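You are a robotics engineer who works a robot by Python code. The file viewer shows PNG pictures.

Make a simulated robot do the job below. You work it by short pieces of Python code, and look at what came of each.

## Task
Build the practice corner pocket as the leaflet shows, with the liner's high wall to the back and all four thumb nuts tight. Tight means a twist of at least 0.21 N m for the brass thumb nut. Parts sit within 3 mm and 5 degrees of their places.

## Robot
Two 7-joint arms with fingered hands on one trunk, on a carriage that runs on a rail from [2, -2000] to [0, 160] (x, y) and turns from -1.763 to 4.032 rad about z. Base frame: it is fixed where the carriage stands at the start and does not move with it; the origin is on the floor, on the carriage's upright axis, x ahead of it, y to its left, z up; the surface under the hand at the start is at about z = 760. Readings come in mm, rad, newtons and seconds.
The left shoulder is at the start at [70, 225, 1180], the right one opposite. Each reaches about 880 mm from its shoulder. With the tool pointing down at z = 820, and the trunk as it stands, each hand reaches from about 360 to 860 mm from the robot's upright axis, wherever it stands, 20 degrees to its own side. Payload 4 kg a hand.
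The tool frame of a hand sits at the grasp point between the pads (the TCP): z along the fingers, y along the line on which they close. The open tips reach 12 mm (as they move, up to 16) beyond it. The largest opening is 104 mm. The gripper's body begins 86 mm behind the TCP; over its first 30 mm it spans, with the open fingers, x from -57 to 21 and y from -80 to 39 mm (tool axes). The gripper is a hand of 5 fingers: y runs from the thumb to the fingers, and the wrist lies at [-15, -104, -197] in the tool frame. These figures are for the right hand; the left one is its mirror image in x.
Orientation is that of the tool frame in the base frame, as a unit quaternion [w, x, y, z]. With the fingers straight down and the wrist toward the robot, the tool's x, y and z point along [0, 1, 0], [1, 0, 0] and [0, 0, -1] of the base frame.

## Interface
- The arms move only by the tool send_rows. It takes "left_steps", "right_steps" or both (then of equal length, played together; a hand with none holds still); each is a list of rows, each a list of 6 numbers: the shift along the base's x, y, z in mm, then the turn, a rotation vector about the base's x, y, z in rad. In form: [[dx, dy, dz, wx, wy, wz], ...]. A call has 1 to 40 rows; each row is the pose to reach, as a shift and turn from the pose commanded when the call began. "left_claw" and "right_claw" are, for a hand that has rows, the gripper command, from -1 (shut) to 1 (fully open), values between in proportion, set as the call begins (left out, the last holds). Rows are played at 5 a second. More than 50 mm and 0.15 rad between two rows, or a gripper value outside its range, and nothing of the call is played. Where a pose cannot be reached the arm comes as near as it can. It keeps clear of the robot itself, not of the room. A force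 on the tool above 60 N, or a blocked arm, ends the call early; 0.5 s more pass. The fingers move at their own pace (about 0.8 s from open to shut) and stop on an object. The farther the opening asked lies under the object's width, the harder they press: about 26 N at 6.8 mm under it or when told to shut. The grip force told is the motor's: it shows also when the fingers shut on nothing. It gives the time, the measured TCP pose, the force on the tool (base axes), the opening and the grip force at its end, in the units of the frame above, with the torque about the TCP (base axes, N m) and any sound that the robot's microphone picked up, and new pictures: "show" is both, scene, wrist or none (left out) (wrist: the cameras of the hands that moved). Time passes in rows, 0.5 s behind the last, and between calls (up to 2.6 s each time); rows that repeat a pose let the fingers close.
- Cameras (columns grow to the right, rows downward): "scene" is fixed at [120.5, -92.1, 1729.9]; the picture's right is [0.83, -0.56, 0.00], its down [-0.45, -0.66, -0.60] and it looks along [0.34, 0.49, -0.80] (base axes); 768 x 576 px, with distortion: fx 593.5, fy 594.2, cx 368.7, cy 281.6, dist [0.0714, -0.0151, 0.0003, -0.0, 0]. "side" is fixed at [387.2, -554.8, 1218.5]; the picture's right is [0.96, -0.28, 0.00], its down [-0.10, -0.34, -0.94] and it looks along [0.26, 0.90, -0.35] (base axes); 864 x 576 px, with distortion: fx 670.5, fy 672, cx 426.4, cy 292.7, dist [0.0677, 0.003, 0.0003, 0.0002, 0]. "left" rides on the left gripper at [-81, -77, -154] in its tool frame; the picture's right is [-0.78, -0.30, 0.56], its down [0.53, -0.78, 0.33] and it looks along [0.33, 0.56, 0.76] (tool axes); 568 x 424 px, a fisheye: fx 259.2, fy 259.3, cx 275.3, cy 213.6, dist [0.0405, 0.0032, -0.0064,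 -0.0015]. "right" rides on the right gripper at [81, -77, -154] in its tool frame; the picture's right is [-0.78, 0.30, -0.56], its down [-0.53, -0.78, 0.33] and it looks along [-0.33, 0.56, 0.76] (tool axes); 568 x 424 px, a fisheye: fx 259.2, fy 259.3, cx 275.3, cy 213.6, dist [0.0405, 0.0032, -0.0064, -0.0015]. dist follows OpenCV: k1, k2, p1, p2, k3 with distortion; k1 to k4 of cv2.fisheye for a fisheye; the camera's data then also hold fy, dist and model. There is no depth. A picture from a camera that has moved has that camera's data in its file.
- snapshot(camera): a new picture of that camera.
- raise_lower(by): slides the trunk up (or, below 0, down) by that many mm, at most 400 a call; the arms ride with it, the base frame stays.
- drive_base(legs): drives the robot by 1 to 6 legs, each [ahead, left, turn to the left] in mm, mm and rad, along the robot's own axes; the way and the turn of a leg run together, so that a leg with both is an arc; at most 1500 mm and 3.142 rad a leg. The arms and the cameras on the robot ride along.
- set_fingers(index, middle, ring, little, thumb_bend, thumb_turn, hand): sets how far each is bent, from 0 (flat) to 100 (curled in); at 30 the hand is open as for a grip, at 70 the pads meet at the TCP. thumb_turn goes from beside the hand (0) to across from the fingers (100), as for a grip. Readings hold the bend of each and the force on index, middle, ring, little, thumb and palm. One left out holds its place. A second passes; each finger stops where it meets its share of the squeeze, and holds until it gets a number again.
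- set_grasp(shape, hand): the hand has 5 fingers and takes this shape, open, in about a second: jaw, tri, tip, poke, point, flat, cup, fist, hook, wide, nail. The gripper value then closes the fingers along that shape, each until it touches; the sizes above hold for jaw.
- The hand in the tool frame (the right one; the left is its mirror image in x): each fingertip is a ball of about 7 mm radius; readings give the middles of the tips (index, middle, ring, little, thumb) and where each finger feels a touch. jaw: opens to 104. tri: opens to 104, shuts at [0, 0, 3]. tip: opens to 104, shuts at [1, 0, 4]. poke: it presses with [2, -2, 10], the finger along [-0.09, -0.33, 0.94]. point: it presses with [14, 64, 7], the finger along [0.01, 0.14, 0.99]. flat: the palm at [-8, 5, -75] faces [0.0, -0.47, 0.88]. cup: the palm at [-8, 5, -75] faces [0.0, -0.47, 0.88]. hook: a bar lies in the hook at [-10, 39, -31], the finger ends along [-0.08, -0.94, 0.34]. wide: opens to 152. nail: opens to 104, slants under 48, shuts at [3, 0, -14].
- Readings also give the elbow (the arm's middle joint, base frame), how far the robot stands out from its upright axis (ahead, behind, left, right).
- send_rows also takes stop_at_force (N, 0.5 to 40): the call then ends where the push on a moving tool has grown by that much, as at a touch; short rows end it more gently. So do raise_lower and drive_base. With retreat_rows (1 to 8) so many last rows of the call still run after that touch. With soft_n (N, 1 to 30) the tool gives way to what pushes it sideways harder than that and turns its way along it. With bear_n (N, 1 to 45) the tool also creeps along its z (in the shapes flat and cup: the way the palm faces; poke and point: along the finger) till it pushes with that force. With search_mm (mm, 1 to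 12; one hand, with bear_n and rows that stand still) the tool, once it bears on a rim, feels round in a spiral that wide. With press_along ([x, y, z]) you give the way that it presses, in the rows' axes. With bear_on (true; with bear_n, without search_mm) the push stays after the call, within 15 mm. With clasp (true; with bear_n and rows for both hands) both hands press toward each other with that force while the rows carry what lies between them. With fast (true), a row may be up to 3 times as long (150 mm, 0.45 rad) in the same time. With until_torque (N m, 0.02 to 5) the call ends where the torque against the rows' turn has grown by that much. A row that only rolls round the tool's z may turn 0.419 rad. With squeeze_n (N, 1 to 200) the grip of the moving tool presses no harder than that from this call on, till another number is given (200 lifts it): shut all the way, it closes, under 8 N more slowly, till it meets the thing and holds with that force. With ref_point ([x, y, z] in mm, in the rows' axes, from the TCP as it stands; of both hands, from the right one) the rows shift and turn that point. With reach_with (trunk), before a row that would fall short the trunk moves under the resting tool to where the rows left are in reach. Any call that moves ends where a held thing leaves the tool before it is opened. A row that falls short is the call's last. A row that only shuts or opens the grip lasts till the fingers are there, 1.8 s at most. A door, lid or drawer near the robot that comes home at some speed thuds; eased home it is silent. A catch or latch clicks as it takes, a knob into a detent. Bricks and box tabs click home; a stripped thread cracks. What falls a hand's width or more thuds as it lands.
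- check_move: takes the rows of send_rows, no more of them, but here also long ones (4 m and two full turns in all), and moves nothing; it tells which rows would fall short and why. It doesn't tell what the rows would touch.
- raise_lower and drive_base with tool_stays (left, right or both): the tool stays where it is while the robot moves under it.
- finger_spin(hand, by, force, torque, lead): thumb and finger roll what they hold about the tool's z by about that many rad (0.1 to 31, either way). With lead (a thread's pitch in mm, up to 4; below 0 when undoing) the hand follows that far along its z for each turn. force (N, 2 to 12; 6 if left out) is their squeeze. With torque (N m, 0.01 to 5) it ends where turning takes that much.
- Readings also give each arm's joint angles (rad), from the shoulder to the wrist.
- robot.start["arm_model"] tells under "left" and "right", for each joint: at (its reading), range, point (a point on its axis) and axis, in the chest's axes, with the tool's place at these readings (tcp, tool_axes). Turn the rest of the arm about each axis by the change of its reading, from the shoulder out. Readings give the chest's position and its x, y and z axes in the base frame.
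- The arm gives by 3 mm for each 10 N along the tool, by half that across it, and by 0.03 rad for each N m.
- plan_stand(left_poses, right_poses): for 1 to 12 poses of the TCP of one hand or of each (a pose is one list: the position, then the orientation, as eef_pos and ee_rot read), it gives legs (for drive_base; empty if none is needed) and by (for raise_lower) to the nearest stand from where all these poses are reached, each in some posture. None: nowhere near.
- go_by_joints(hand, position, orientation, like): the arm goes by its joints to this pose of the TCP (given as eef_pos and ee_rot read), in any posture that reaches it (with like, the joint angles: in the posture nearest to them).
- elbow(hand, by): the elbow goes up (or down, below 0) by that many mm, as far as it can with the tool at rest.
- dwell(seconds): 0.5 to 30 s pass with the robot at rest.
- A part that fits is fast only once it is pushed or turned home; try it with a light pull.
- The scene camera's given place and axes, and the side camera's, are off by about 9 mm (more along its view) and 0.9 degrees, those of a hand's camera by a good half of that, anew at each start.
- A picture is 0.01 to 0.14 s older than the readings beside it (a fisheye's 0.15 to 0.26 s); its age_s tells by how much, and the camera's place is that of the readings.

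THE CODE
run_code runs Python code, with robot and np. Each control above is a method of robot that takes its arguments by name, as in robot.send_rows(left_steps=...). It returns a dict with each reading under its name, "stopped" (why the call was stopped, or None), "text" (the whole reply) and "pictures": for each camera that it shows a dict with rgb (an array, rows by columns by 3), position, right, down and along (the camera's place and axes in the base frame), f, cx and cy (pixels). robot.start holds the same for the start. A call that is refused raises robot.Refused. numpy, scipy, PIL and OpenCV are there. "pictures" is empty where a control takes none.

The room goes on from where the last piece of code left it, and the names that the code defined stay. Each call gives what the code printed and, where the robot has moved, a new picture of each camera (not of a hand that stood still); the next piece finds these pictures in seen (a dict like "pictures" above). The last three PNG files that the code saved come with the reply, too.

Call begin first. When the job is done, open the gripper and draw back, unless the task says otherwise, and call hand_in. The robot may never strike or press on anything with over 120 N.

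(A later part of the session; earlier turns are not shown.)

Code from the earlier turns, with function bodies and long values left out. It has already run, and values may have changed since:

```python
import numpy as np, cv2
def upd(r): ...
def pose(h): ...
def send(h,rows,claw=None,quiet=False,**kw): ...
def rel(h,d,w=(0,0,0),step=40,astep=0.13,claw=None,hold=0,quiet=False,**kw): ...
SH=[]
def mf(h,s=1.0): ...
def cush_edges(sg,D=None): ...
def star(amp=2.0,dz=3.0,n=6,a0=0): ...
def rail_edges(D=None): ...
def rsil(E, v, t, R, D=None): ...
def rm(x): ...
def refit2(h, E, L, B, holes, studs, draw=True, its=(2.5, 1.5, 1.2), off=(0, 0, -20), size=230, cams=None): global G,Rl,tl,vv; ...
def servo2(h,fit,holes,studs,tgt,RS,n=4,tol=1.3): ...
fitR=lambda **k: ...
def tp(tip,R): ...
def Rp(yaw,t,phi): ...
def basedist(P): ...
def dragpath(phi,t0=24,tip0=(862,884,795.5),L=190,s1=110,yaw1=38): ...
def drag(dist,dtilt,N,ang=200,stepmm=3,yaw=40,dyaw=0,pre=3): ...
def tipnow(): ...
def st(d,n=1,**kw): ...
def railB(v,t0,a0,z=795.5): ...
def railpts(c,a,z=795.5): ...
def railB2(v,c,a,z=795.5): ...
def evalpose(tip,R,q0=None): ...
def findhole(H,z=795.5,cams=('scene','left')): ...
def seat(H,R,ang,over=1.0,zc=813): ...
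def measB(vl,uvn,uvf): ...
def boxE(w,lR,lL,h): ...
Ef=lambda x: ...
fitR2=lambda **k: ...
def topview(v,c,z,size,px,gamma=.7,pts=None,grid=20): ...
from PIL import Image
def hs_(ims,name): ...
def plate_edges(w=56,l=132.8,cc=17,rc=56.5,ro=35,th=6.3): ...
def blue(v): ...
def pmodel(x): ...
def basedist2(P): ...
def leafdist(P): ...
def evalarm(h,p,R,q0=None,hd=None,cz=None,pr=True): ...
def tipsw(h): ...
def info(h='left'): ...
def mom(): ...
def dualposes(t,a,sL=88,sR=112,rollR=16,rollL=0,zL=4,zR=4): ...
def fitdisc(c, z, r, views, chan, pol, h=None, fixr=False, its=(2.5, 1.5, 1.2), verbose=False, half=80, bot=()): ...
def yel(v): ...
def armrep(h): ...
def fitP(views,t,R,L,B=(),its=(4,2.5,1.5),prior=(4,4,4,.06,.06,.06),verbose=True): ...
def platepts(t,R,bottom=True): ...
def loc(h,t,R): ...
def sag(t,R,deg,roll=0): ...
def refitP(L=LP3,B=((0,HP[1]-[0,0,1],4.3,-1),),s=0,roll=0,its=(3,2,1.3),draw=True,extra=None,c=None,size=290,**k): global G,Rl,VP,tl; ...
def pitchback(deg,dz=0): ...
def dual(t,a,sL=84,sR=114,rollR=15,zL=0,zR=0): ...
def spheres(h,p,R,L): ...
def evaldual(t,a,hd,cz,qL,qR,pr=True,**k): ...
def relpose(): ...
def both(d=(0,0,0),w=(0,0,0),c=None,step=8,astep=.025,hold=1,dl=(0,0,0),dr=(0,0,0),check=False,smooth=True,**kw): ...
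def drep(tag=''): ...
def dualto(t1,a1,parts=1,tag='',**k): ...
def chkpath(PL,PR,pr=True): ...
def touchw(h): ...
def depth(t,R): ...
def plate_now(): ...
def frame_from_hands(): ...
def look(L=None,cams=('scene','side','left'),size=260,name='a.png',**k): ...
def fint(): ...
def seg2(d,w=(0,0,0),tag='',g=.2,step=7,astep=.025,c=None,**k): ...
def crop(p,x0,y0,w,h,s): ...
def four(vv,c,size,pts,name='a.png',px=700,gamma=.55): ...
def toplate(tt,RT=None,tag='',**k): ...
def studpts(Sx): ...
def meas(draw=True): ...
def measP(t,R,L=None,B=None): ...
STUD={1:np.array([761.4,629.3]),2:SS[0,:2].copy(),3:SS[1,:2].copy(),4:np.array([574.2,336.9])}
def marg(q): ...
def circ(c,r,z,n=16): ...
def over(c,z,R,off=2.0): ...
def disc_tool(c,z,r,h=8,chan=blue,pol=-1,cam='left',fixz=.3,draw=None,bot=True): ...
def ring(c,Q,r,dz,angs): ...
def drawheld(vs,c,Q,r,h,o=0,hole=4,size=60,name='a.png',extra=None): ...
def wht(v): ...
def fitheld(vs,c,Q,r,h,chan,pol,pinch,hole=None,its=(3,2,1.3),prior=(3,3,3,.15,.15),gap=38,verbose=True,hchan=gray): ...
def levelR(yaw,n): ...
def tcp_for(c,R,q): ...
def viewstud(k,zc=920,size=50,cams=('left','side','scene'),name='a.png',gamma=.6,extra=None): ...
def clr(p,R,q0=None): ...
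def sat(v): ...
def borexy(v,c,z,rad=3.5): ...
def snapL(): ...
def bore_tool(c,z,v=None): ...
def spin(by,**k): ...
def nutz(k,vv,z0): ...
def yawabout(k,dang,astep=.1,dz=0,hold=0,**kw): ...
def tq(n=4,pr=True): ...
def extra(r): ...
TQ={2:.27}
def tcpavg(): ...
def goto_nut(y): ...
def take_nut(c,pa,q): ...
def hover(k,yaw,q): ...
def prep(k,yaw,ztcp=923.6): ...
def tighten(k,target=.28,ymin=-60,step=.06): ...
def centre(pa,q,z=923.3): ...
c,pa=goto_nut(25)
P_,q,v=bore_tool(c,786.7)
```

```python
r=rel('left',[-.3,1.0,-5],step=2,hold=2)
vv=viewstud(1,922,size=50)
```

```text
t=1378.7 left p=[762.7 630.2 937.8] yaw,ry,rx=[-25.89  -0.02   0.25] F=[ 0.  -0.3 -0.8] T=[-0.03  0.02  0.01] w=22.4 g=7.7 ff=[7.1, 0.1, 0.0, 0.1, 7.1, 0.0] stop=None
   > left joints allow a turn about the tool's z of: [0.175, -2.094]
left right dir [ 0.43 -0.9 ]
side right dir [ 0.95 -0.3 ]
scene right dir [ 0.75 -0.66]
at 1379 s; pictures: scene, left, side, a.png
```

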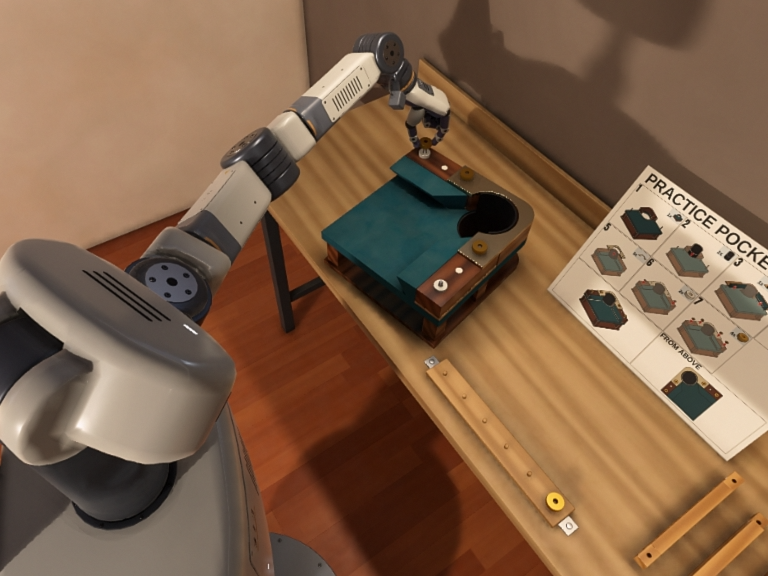

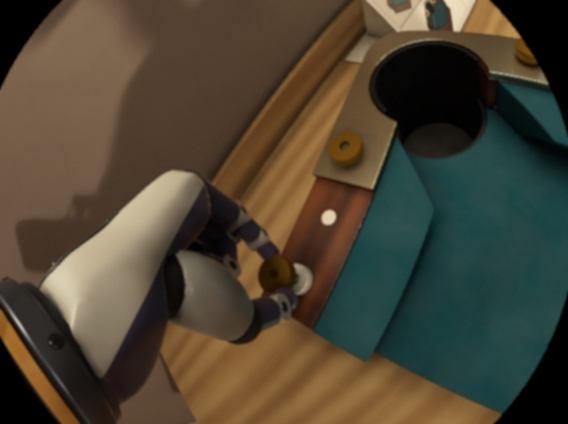

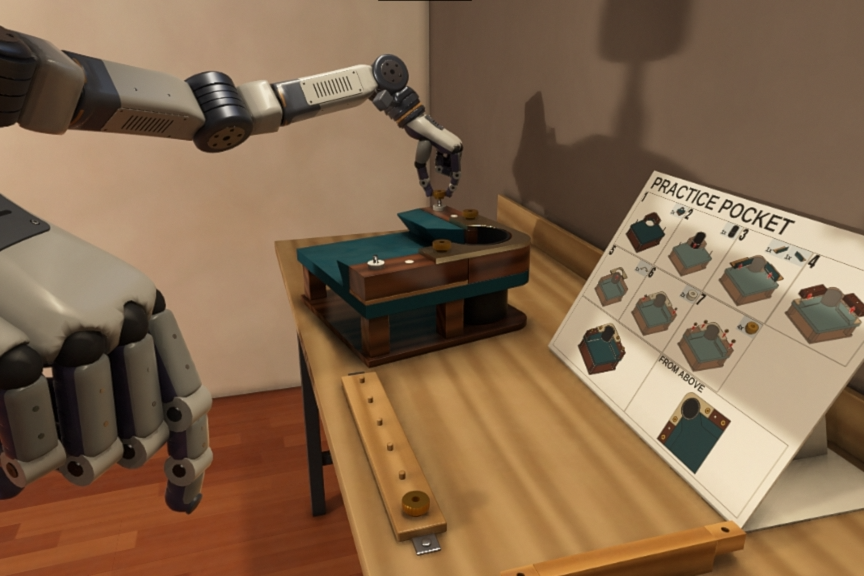

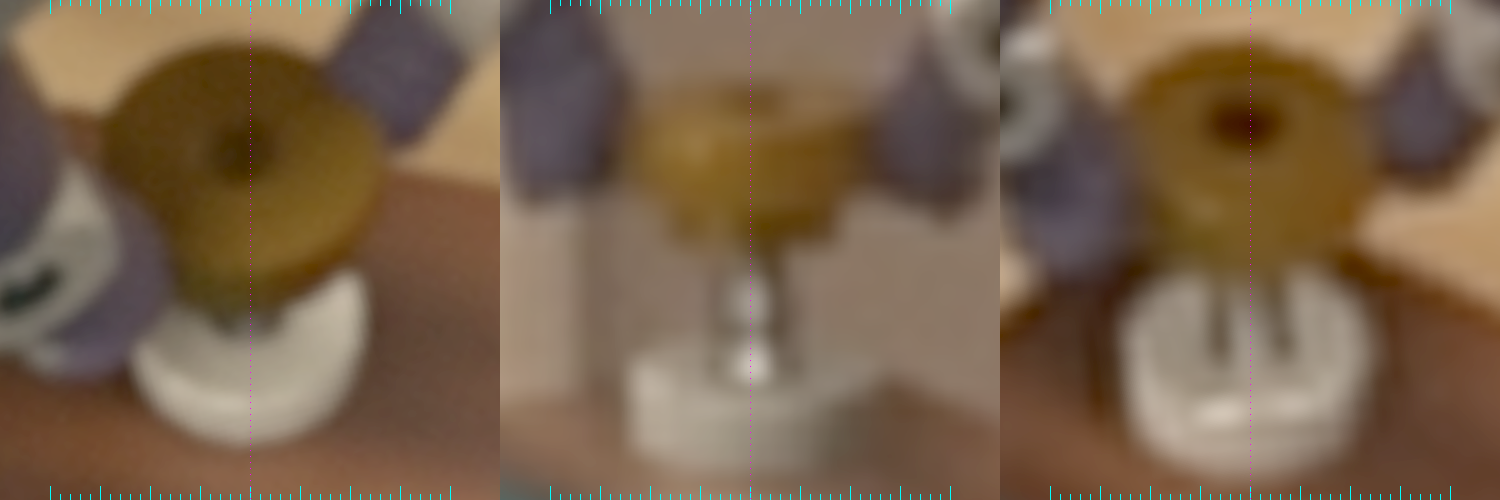

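```python
r=rel('left',[0,-.5,-.5],step=2,hold=1,quiet=True)
r=rel('left',[0,0,-13],step=.8,hold=1,stop_at_force=2.2); info('left'); mf('left',.6)
vv=viewstud(1,922,size=50); nutz(1,vv,928.5)
```

```text
t=1382.9 left p=[762.5 629.7 927. ] yaw,ry,rx=[-25.89  -0.02   0.25] F=[-0.4  0.9  0.2] T=[-0.02 -0.01  0.01] w=21.2 g=8.1 ff=[6.9, 0.0, 0.0, 0.0, 6.9, 0.1] stop=stopped in row 15 (left hand): the force on the tool changed by as much as was asked; the commanded pose now lies on the row's line, as far along as the tool got
   > left joints allow a turn about the tool's z of: [0.175, -2.094]
   > stopped in row 15 (left hand): the force on the tool changed by as much as was asked; the commanded pose now lies on the row's line, as far along as the tool got
   tips [-0.5, 15.7, 4.0] [0.5, -20.1, 1.9] touch [[-0.7, 11.8, 4.2], [-1.2, -13.3, 1.6]]
  mean F [-0.07, 0.47, 0.7] T [-0.01, -0.03, 0.0] p [762.5, 629.8, 927.0]
left right dir [ 0.43 -0.9 ]
side right dir [ 0.95 -0.3 ]
scene right dir [ 0.75 -0.66]
  nut top ['side z=928.7 (1.27 px)', 'scene z=931.4 (0.04 px)']
at 1383 s; pictures: scene, left, side, a.png
```

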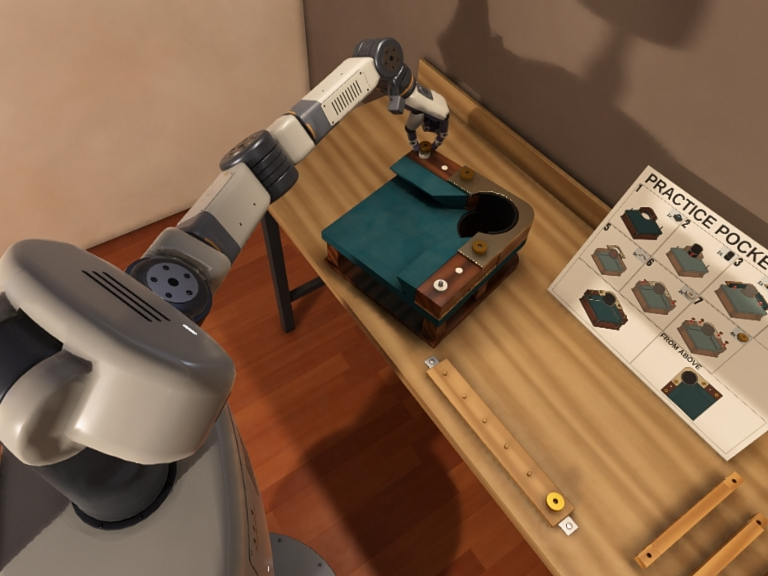

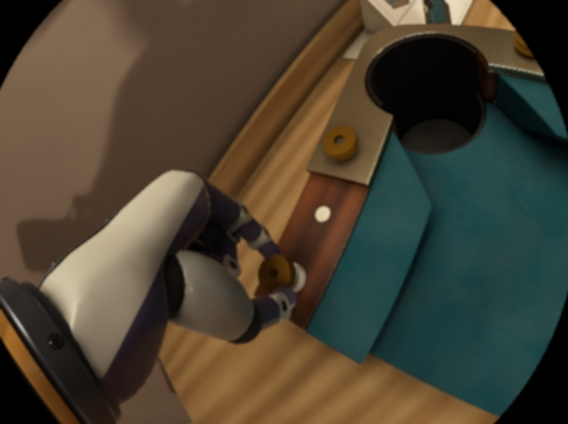

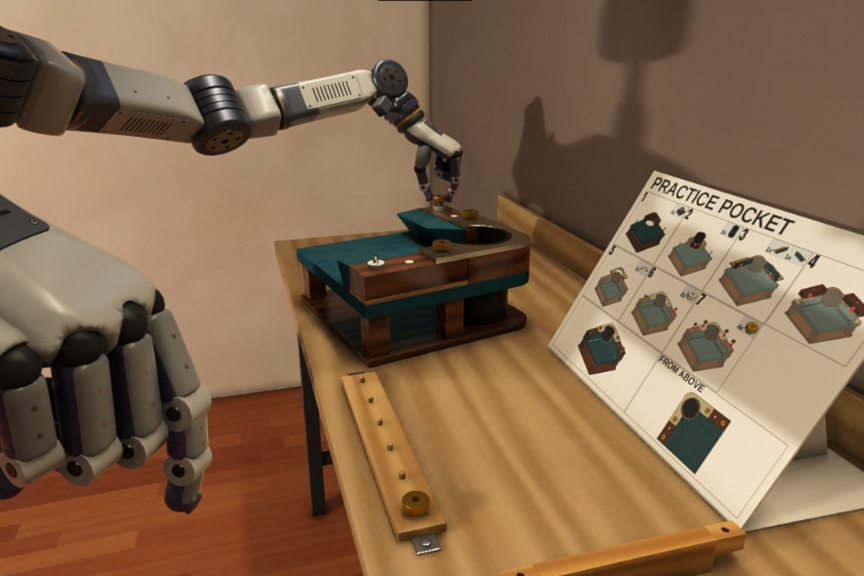

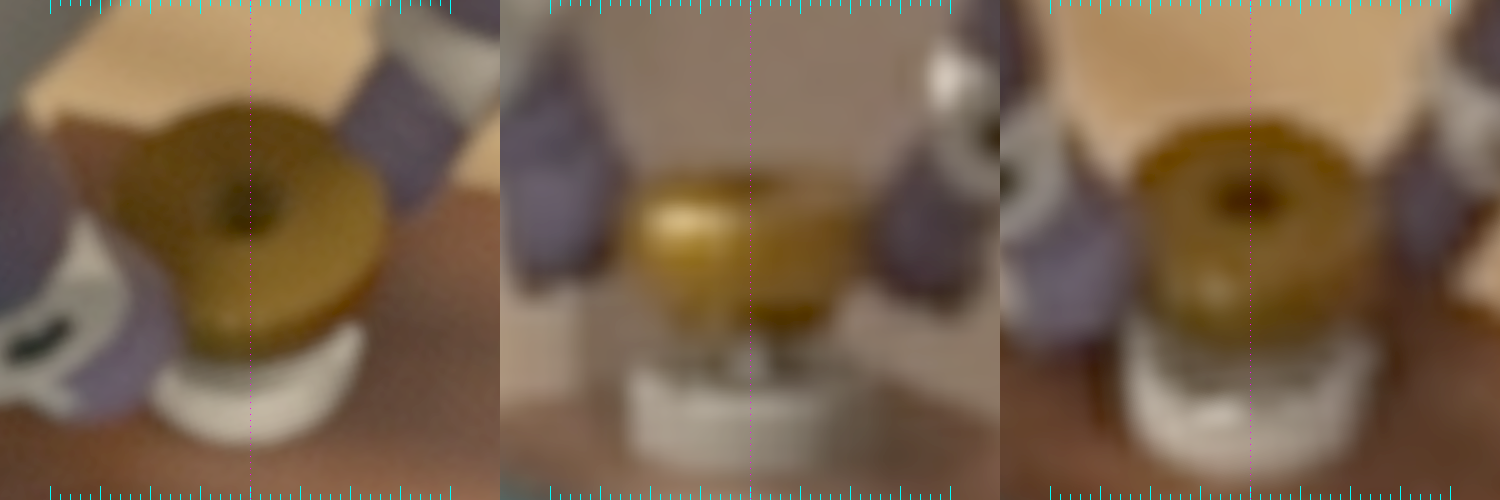

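```python
r=send('left',[[0]*6]*4,bear_n=2.)
r=spin(6.3,lead=1.4,torque=.15,force=6)
vv=viewstud(1,922,size=50); nutz(1,vv,927.3)
```

```text
t=1384.4 left p=[763.  629.7 926.7] yaw,ry,rx=[-25.89  -0.02   0.25] F=[-0.8  0.5  1.3] T=[-0.02 -0.04  0.  ] w=22.0 g=7.7 ff=[6.2, 0.1, 0.0, 0.1, 7.0, 0.1] stop=None
   > left joints allow a turn about the tool's z of: [0.175, -2.094]
t=1406.9 left p=[762.3 628.8 926.1] yaw,ry,rx=[-25.89  -0.06   0.1 ] F=[-0.2  0.3  0.1] T=[-0.01  0.01  0.  ] w=29.7 g=0.1 ff=[0.1, 0.0, 0.0, 0.0, 0.0, 0.1] stop=None
   > fingers rolled: 6.301
   > strokes: 11
left right dir [ 0.43 -0.9 ]
side right dir [ 0.95 -0.3 ]
scene right dir [ 0.75 -0.66]
  nut top ['side z=926.9 (0.89 px)', 'scene z=931.2 (0.17 px)']
at 1407 s; pictures: scene, left, side, a.png
```

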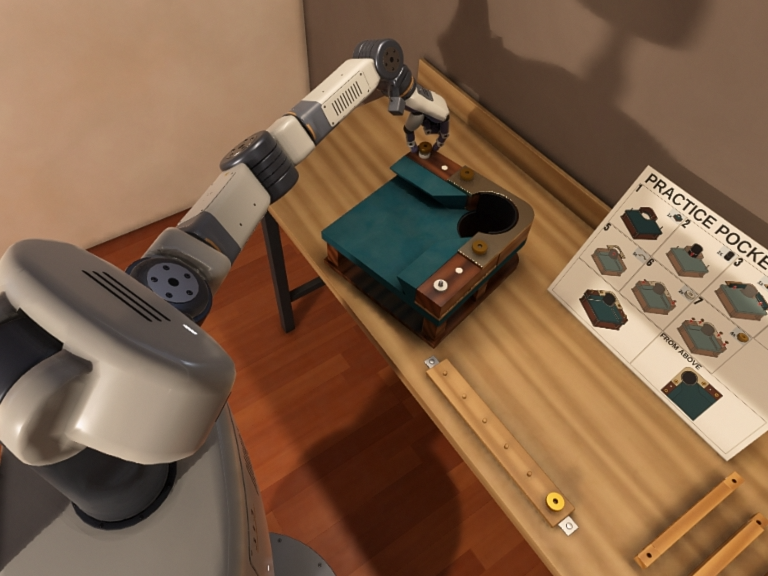

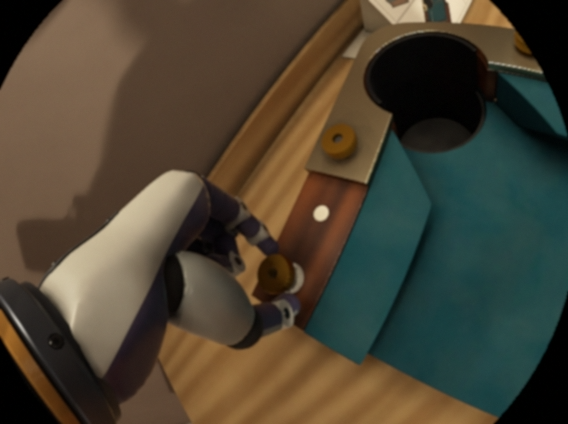

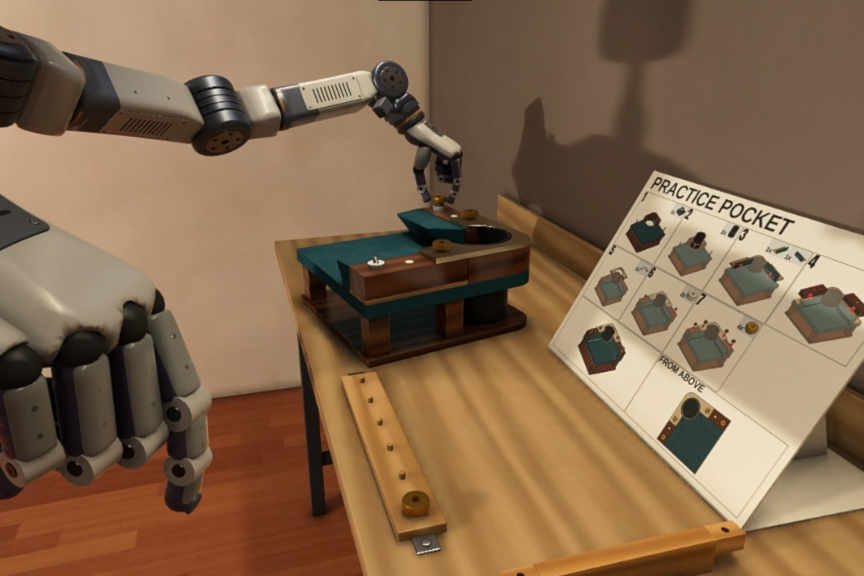

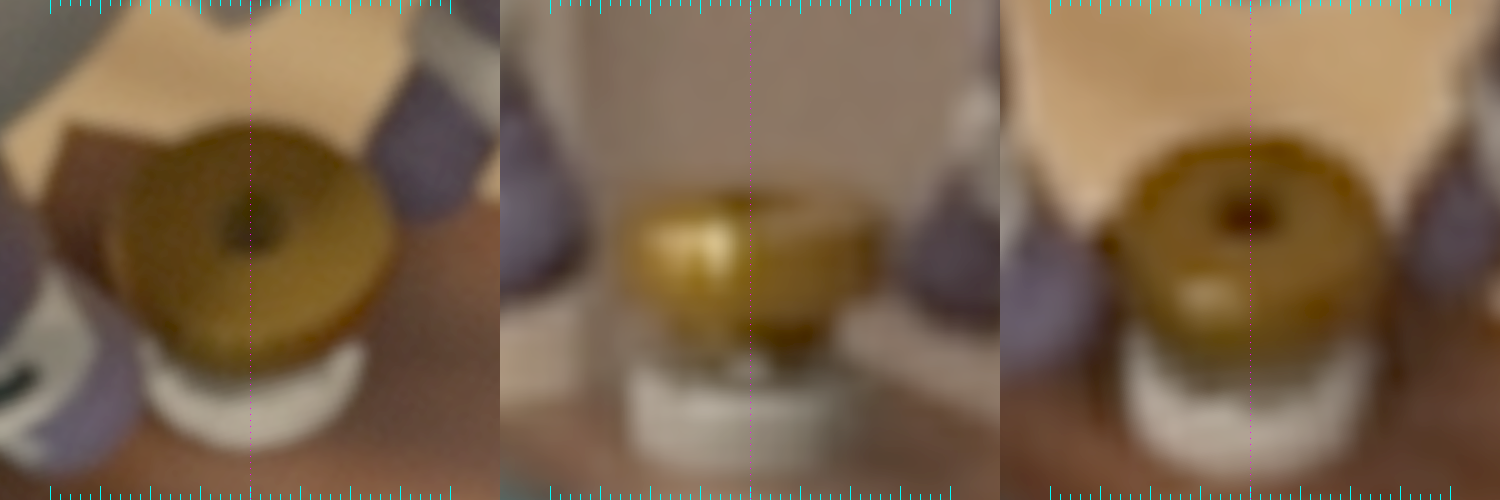

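```python
r=send('left',[[0,0,.8,0,0,0]]*2,quiet=True)
r=spin(15,lead=1.4,torque=.15,force=6)
vv=viewstud(1,922,size=50)
```

```text
t=1472.3 left p=[762.8 631.2 923.2] yaw,ry,rx=[50.99  0.08  0.58] F=[0.1 0.3 0.1] T=[-0.02 -0.02 -0.01] w=31.6 g=0.0 ff=[0.0, 0.1, 0.0, 0.1, 0.0, 0.0] stop=the twist at the wrist rose to the torque asked for
   > fingers rolled: 13.142
   > strokes: 21
   > stopped: the twist at the wrist rose to the torque asked for
left right dir [0.97 0.23]
side right dir [ 0.95 -0.3 ]
scene right dir [ 0.75 -0.66]
at 1472 s; pictures: scene, left, side, a.png
```

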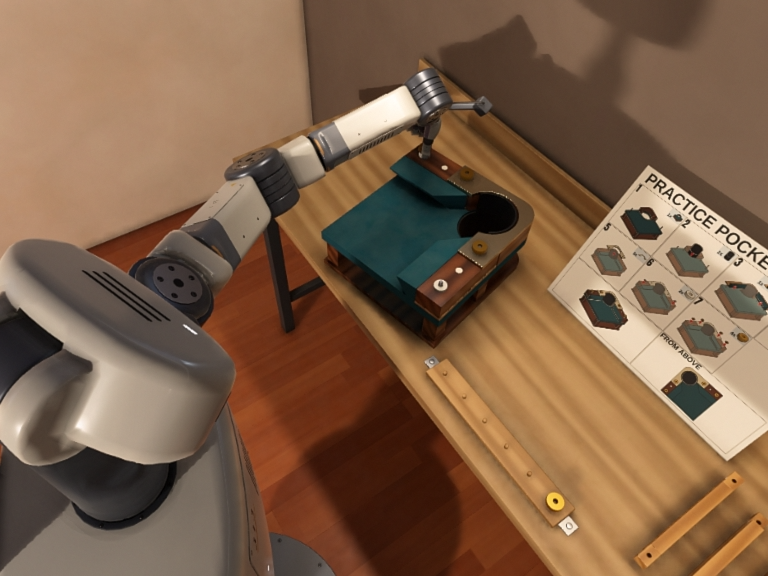

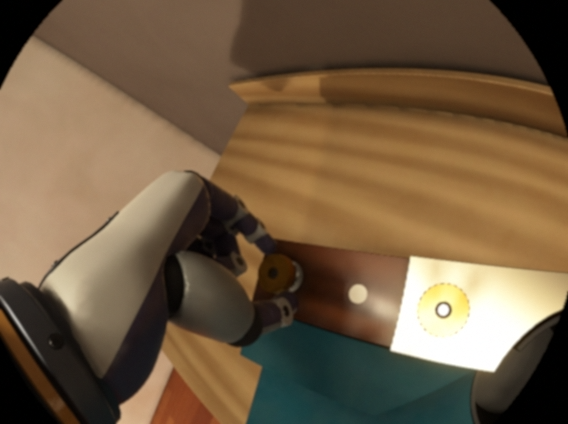

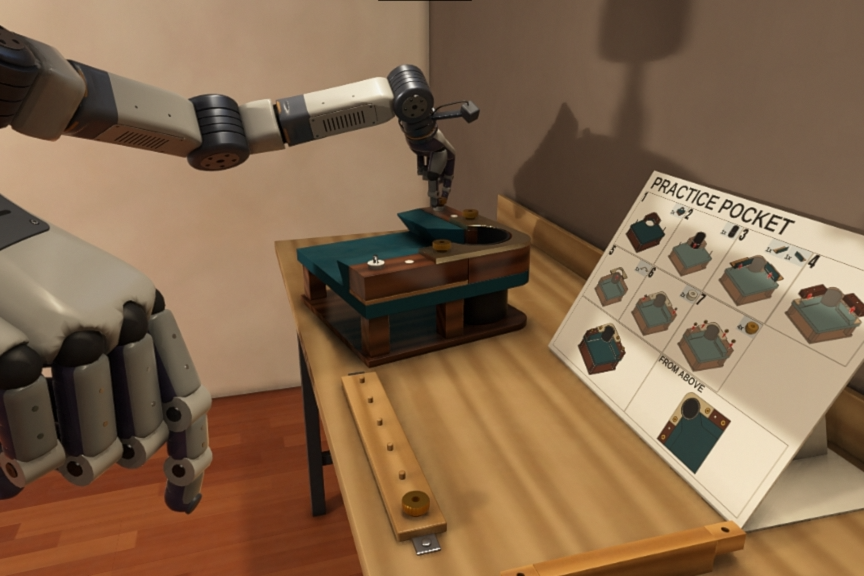

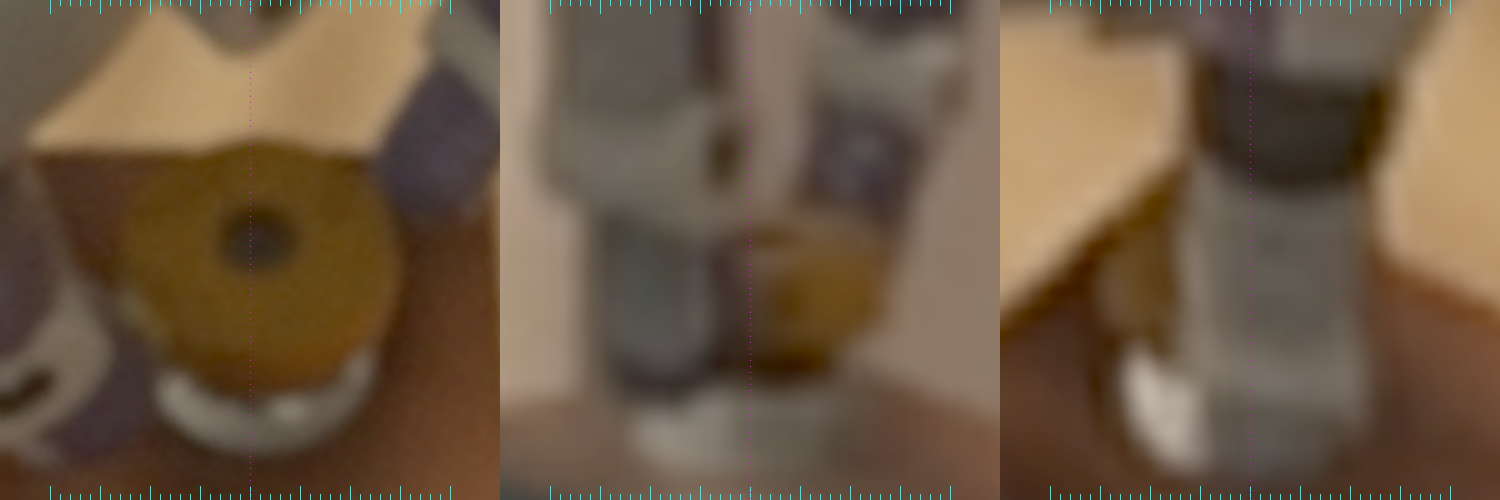

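```python
pa,q=prep(1,45)
centre(pa,q,923.4)
TQ[1]=tighten(1,ymin=-25)
```

```text
q [0.869, 1.031, -0.503, 1.07, 0.55, -1.36, 0.89] elbow [363.5, 580.3, 1066.5] arm-base 214 chest [  -0.4  158.6 1172.6]
  bore [760.9 632.  923.6] in tool [ 0.5 -0.7 -0.7] tcp [761.8 632.2 922.9]
  avg tcp [762.3 631.5 923.1]
move [0.3  1.36 0.32]
t=1474.7 left p=[763.1 633.5 924.4] yaw,ry,rx=[45.08  0.01  0.62] F=[ 0.2 -0.1  0. ] T=[0.03 0.02 0.01] w=40.6 g=0.1 ff=[0.1, 0.1, 0.1, 0.0, 0.0, 0.1] stop=None
   > left joints allow a turn about the tool's z of: [1.396, -0.873]
t=1476.8 left p=[766.4 628.  922.6] yaw,ry,rx=[44.61  0.03  0.36] F=[ 6.7 -5.8  0.2] T=[-0.04 -0.07 -0.06] w=18.9 g=26.2 ff=[23.9, 0.0, 0.0, 0.1, 20.2, 0.0] stop=None
   > left joints allow a turn about the tool's z of: [1.396, -0.873]
   Tz -0.050 [-0.05, -0.05] F [ 7.2 -5.6 -0. ] yaw 44.6 g 26.4 w 18.9 touch [-1.1, 8.7, 3.0] [-1.6, -13.4, 2.4] []
   tips [-2.3, 12.1, 3.0] [-2.1, -18.1, 2.2] touch [[-1.1, 8.7, 3.0], [-1.6, -13.4, 2.4]]
   Tz -0.050 [-0.05, -0.05] F [ 8.7 -5.1  0. ] yaw 41.4 g 25.9 w 19.0 touch [-1.0, 9.4, 3.5] [-2.0, -12.5, 2.3] []
at 1479 s; pictures: scene, left, side
```

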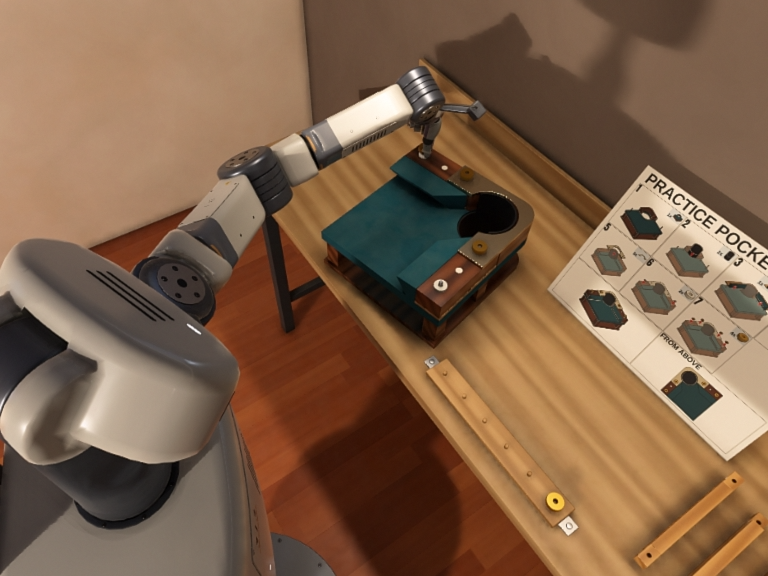

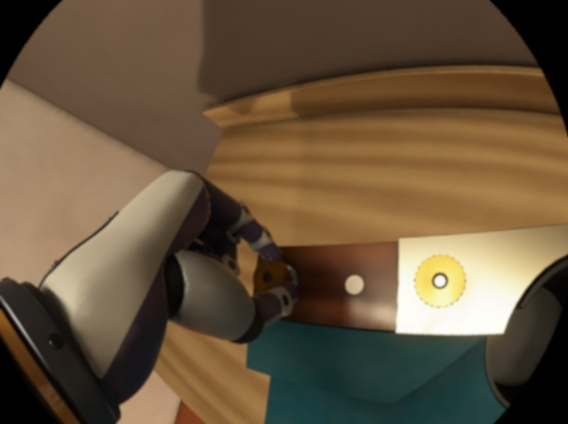

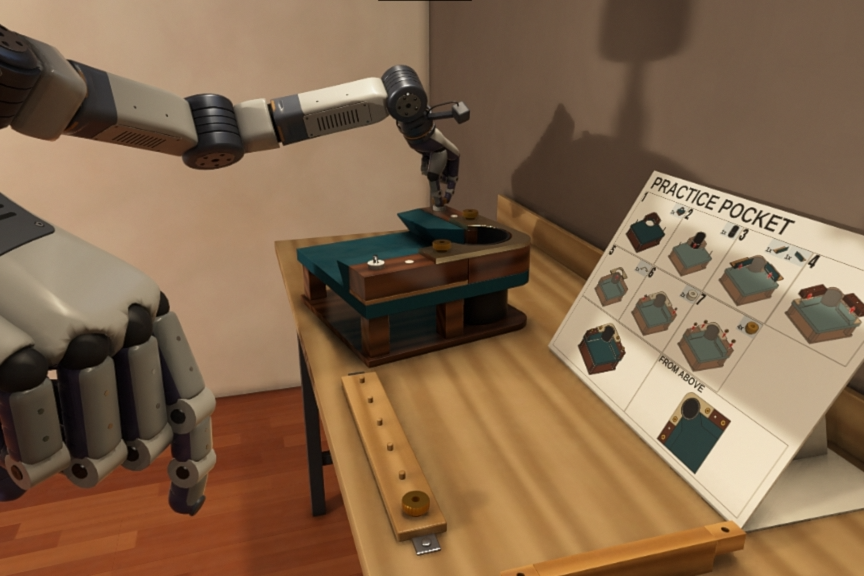

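```python
r=send('left',[[0]*6]*4,claw=-.22,squeeze_n=200)
pa,v=tcpavg(); P_,q,v=bore_tool(STUD[1],923.6,v); print(pa,borexy(v,P_,923))
vv=viewstud(1,922,size=60)
```

```text
t=1482.1 left p=[767.3 624.6 923.9] yaw,ry,rx=[41.23  0.04  0.36] F=[-0.6  0.2  0.1] T=[-0.03 -0.03  0.02] w=40.9 g=0.0 ff=[0.1, 0.0, 0.0, 0.0, 0.0, 0.0] stop=None
   > left joints allow a turn about the tool's z of: [1.222, -0.873]
  bore [762.9 629.8 923.6] in tool [ 8.  -0.3 -0.7] tcp [768.4 624.  922.8]
[767.85 624.28 923.37] [263.89 277.16]
left right dir [0.99 0.1 ]
side right dir [ 0.95 -0.3 ]
scene right dir [ 0.75 -0.66]
at 1482 s; pictures: scene, left, side, a.png
```

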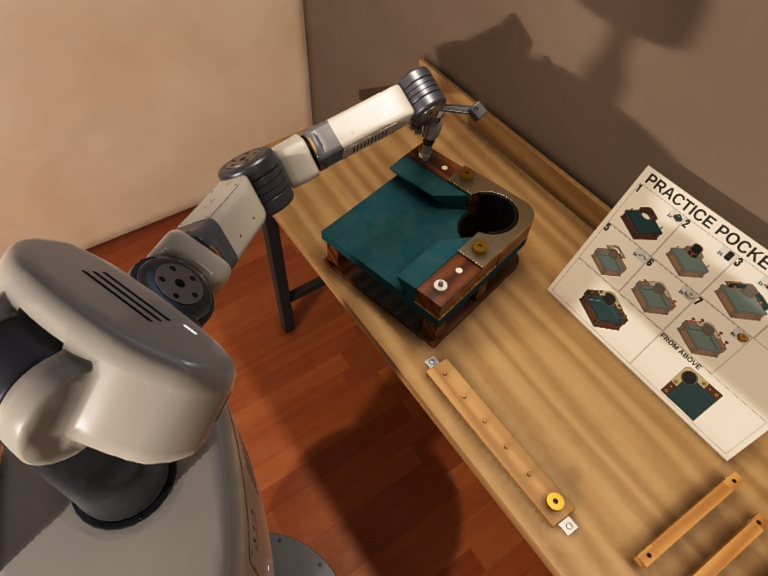

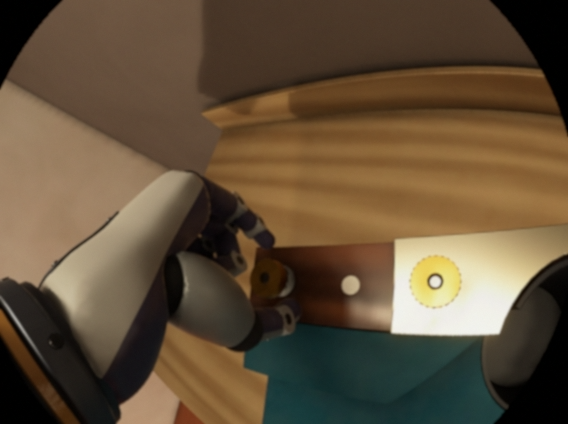

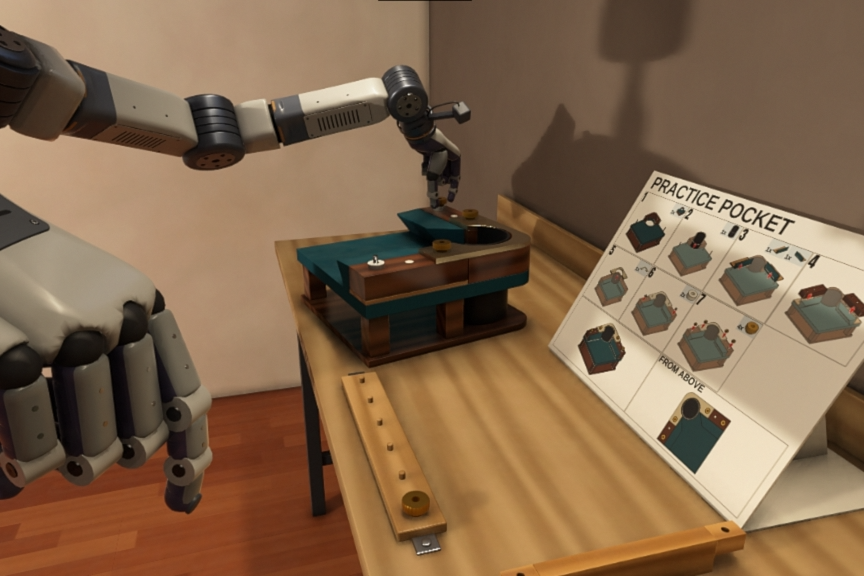

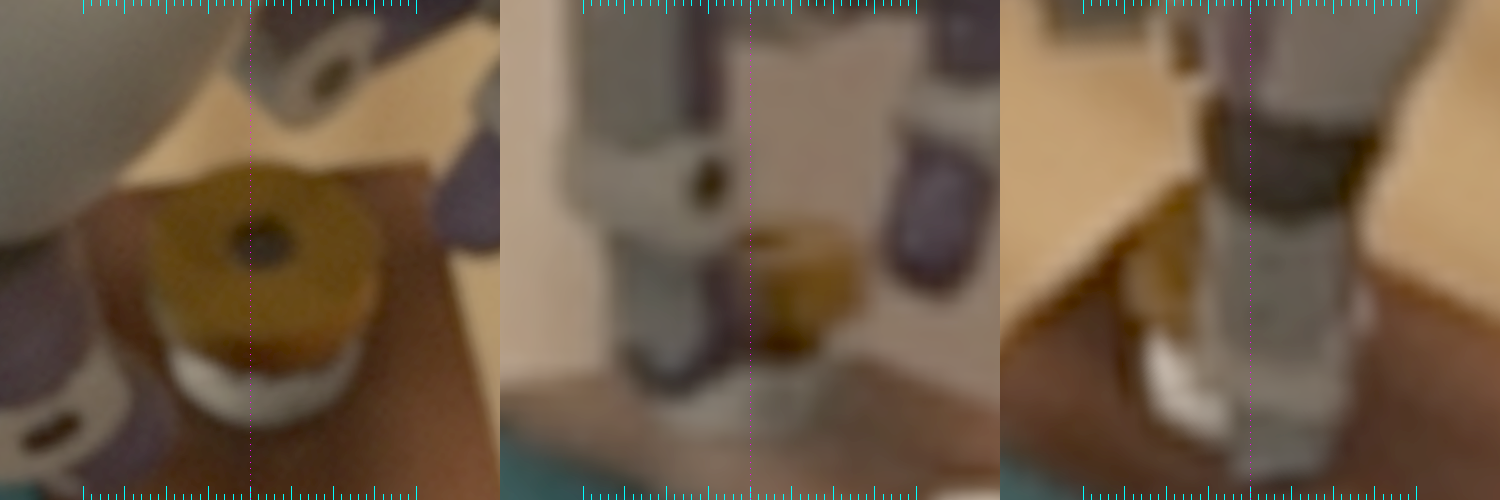

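```python
r=upd(robot.dwell(seconds=1)); print(r['text'])
sc=[p for p in SH if p['cam']=='scene']; sd=[p for p in SH if p['cam']=='side']
a=sc[-1]['rgb'].astype(float); b=sc[-4]['rgb'].astype(float)
d=np.clip(128+2*(a-b),0,255).astype(np.uint8)
a=sd[-1]['rgb'].astype(float); b=sd[-4]['rgb'].astype(float)
d2=np.clip(128+2*(a-b),0,255).astype(np.uint8)
Image.fromarray(np.hstack([d,d2])).save('a.png')
```

```text
time: 1483.1
left_eef_pos: [767.3, 624.5, 923.9]
left_ee_rot: [-0.003, 0.413, 0.911, 0.001]
left_force: [-0.3, 0.5, 0.0]
left_mean force: [-0.16, -0.07, 0.12]
left_ft_torque: [0.0, 0.04, 0.01]
left_grip_width: 40.9
left_gripper_force: 0.0
left_shape: tip
left_bend: [54.0, 93.0, 95.0, 96.0, 53.0, 100.0]
left_finger forces: [0.0, 0.0, 0.0, 0.0, 0.0, 0.0]
left_fingertips: [[1.0, 26.7, 4.0], [8.2, -2.8, -47.7], [25.4, -7.1, -55.8], [36.9, -8.4, -62.2], [-0.1, -29.6, 2.9]]
left_joint angles: [0.867, 1.028, -0.497, 1.066, 0.576, -1.325, 0.829]
left_elbow: [363.1, 581.0, 1066.7]
right_eef_pos: [318.5, -284.5, 1039.4]
right_ee_rot: [-0.003, 0.837, 0.547, 0.0]
right_force: [0.6, -0.1, 1.0]
right_mean force: [-0.04, -0.16, -0.01]
right_ft_torque: [0.03, 0.02, 0.0]
right_grip_width: 67.8
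right_gripper_force: 0.1
right_shape: tip
right_bend: [45.0, 93.0, 95.0, 96.0, 44.0, 100.0]
right_finger forces: [0.0, 0.1, 0.0, 0.0, 0.0, 0.0]
right_fingertips: [[-0.2, 39.5, 3.9], [-8.1, -3.4, -46.5], [-24.4, -7.0, -55.5], [-35.6, -7.8, -62.6], [-0.2, -40.9, 2.9]]
right_joint angles: [1.976, 1.492, -1.744, 2.358, 1.222, -1.353, 1.009]
right_elbow: [-60.1, -410.5, 1188.4]
trunk travel left (down, up): [-668.0, 272.0]
robot x, y, heading: [3.5, 155.1, -0.302]
stands out: [832.0, 228.0, 727.0, 2308.0]
chest position: [-0.4, 159.0, 1173.3]
chest axes: [[0.9545, -0.2982, 0.0], [0.2982, 0.9545, 0.0], [0.0, 0.0, 1.0]]
at 1483 s; pictures: scene, side, a.png
```

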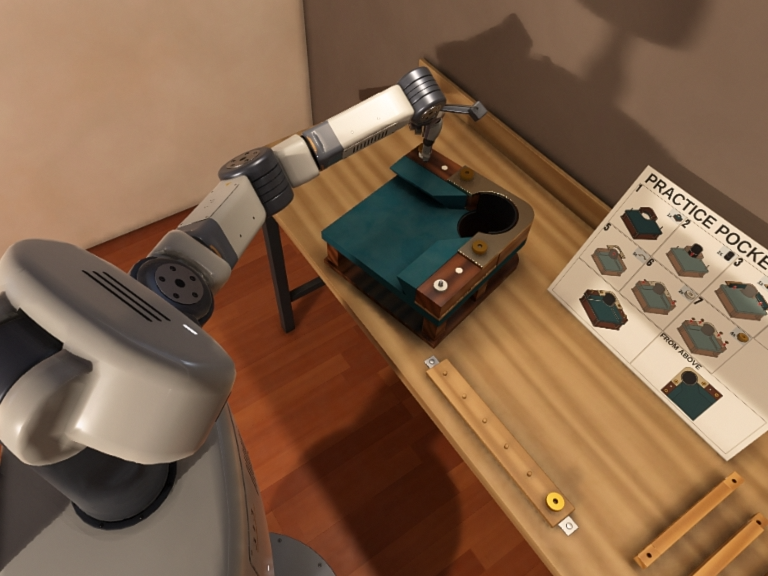

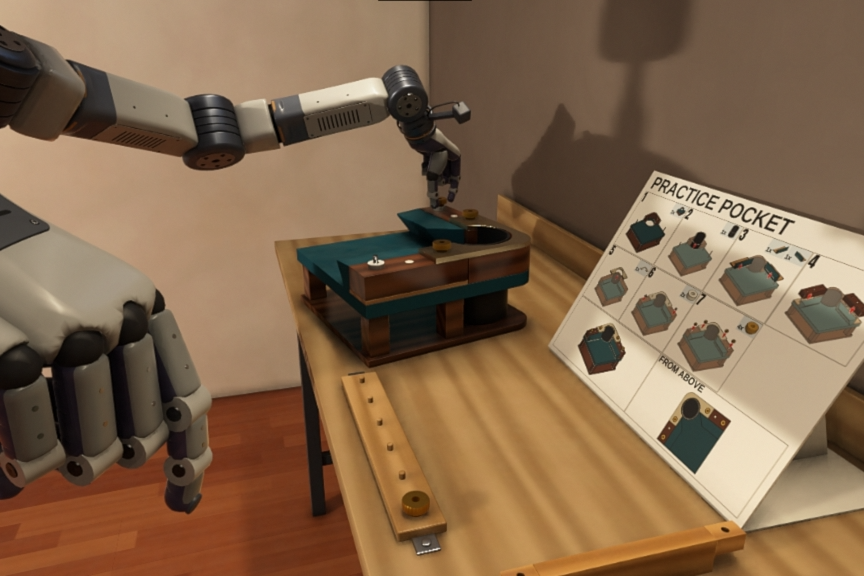

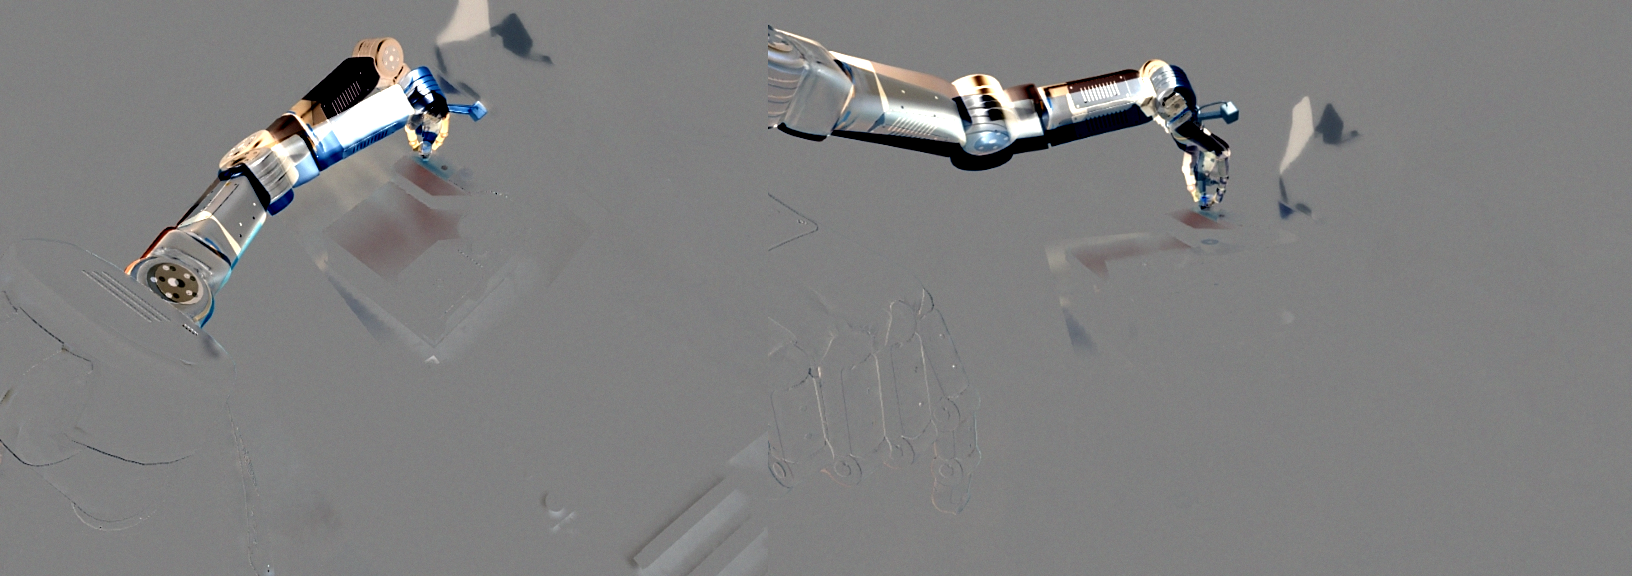

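```python
centre(pa,q,923.4)
pa,q=prep(1,28)
centre(pa,q,923.4)
def stage():
    for sq in (6,14,200):
        r=send('left',[[0]*6]*4,claw=-1,squeeze_n=sq,quiet=True); T,F=tq(1); R=pose('left')[1]; print('    sq',sq,'F tool',(R.T@F).round(1),pose('left')[0])
        if np.linalg.norm(F[:2])>4: return False
    return True
pa,v=tcpavg(); P_,q,v=bore_tool(STUD[1],923.6,v); print(pa,borexy(v,P_,923))
print(stage())
```

```text
move [-4.22  7.22  0.03]
t=1484.7 left p=[759.2 638.7 922.8] yaw,ry,rx=[41.23  0.23  0.78] F=[ 0.5 -0.5  0.5] T=[-0.03 -0.01 -0.01] w=40.9 g=0.0 ff=[0.0, 0.1, 0.0, 0.0, 0.0, 0.1] stop=None
   > left joints allow a turn about the tool's z of: [1.222, -1.047]
   q [0.787, 1.105, -0.447, 1.094, 0.744, -1.204, 0.583] elbow [345.0, 601.3, 1070.0] arm-base 218 chest [  -0.5  159.1 1173.3]
  bore [762.1 629.4 923.6] in tool [-8.4 -1.6  0.5] tcp [759.6 637.5 924.2]
  avg tcp [759.6 638.  923.7]
move [ 4.12 -7.1  -0.34]
t=1487.9 left p=[763.6 632.1 921. ] yaw,ry,rx=[28.25 -0.12  0.47] F=[-0.7 -0.8  0.3] T=[ 0.   -0.01 -0.04] w=40.9 g=0.1 ff=[0.0, 0.1, 0.0, 0.1, 0.0, 0.0] stop=None
   > left joints allow a turn about the tool's z of: [1.047, -1.222]
  bore [761.6 631.7 923.6] in tool [-0.2 -1.1 -0. ] tcp [762.5 632.4 923.6]
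[763.07 632.26 922.3 ] [273.8  273.33]
   Tz 0.020 [0.02] F [1.3 0.4 0.4] yaw 28.2 g 6.3 w 21.0 touch [0.5, 11.0, 4.5] [-1.3, -16.1, 2.9] []
    sq 6 F tool [-0.3  1.3 -0.4] [763.9 632.4 921.1]
   Tz -0.030 [-0.03] F [ 1.3 -0.   0.1] yaw 28.2 g 14.1 w 20.2 touch [1.1, 10.7, 4.2] [-0.7, -15.8, 3.0] []
    sq 14 F tool [-0.6  1.1 -0.1] [763.8 632.1 921.1]
   Tz -0.150 [-0.15] F [ 1.6 -1.9  0.2] yaw 28.0 g 26.1 w 15.5 touch [-1.6, 11.1, 4.2] [-2.4, -15.2, 3.2] []
    sq 200 F tool [-2.4  0.5 -0.3] [764.4 630.5 922.7]
True
at 1493 s; pictures: scene, left, side
```

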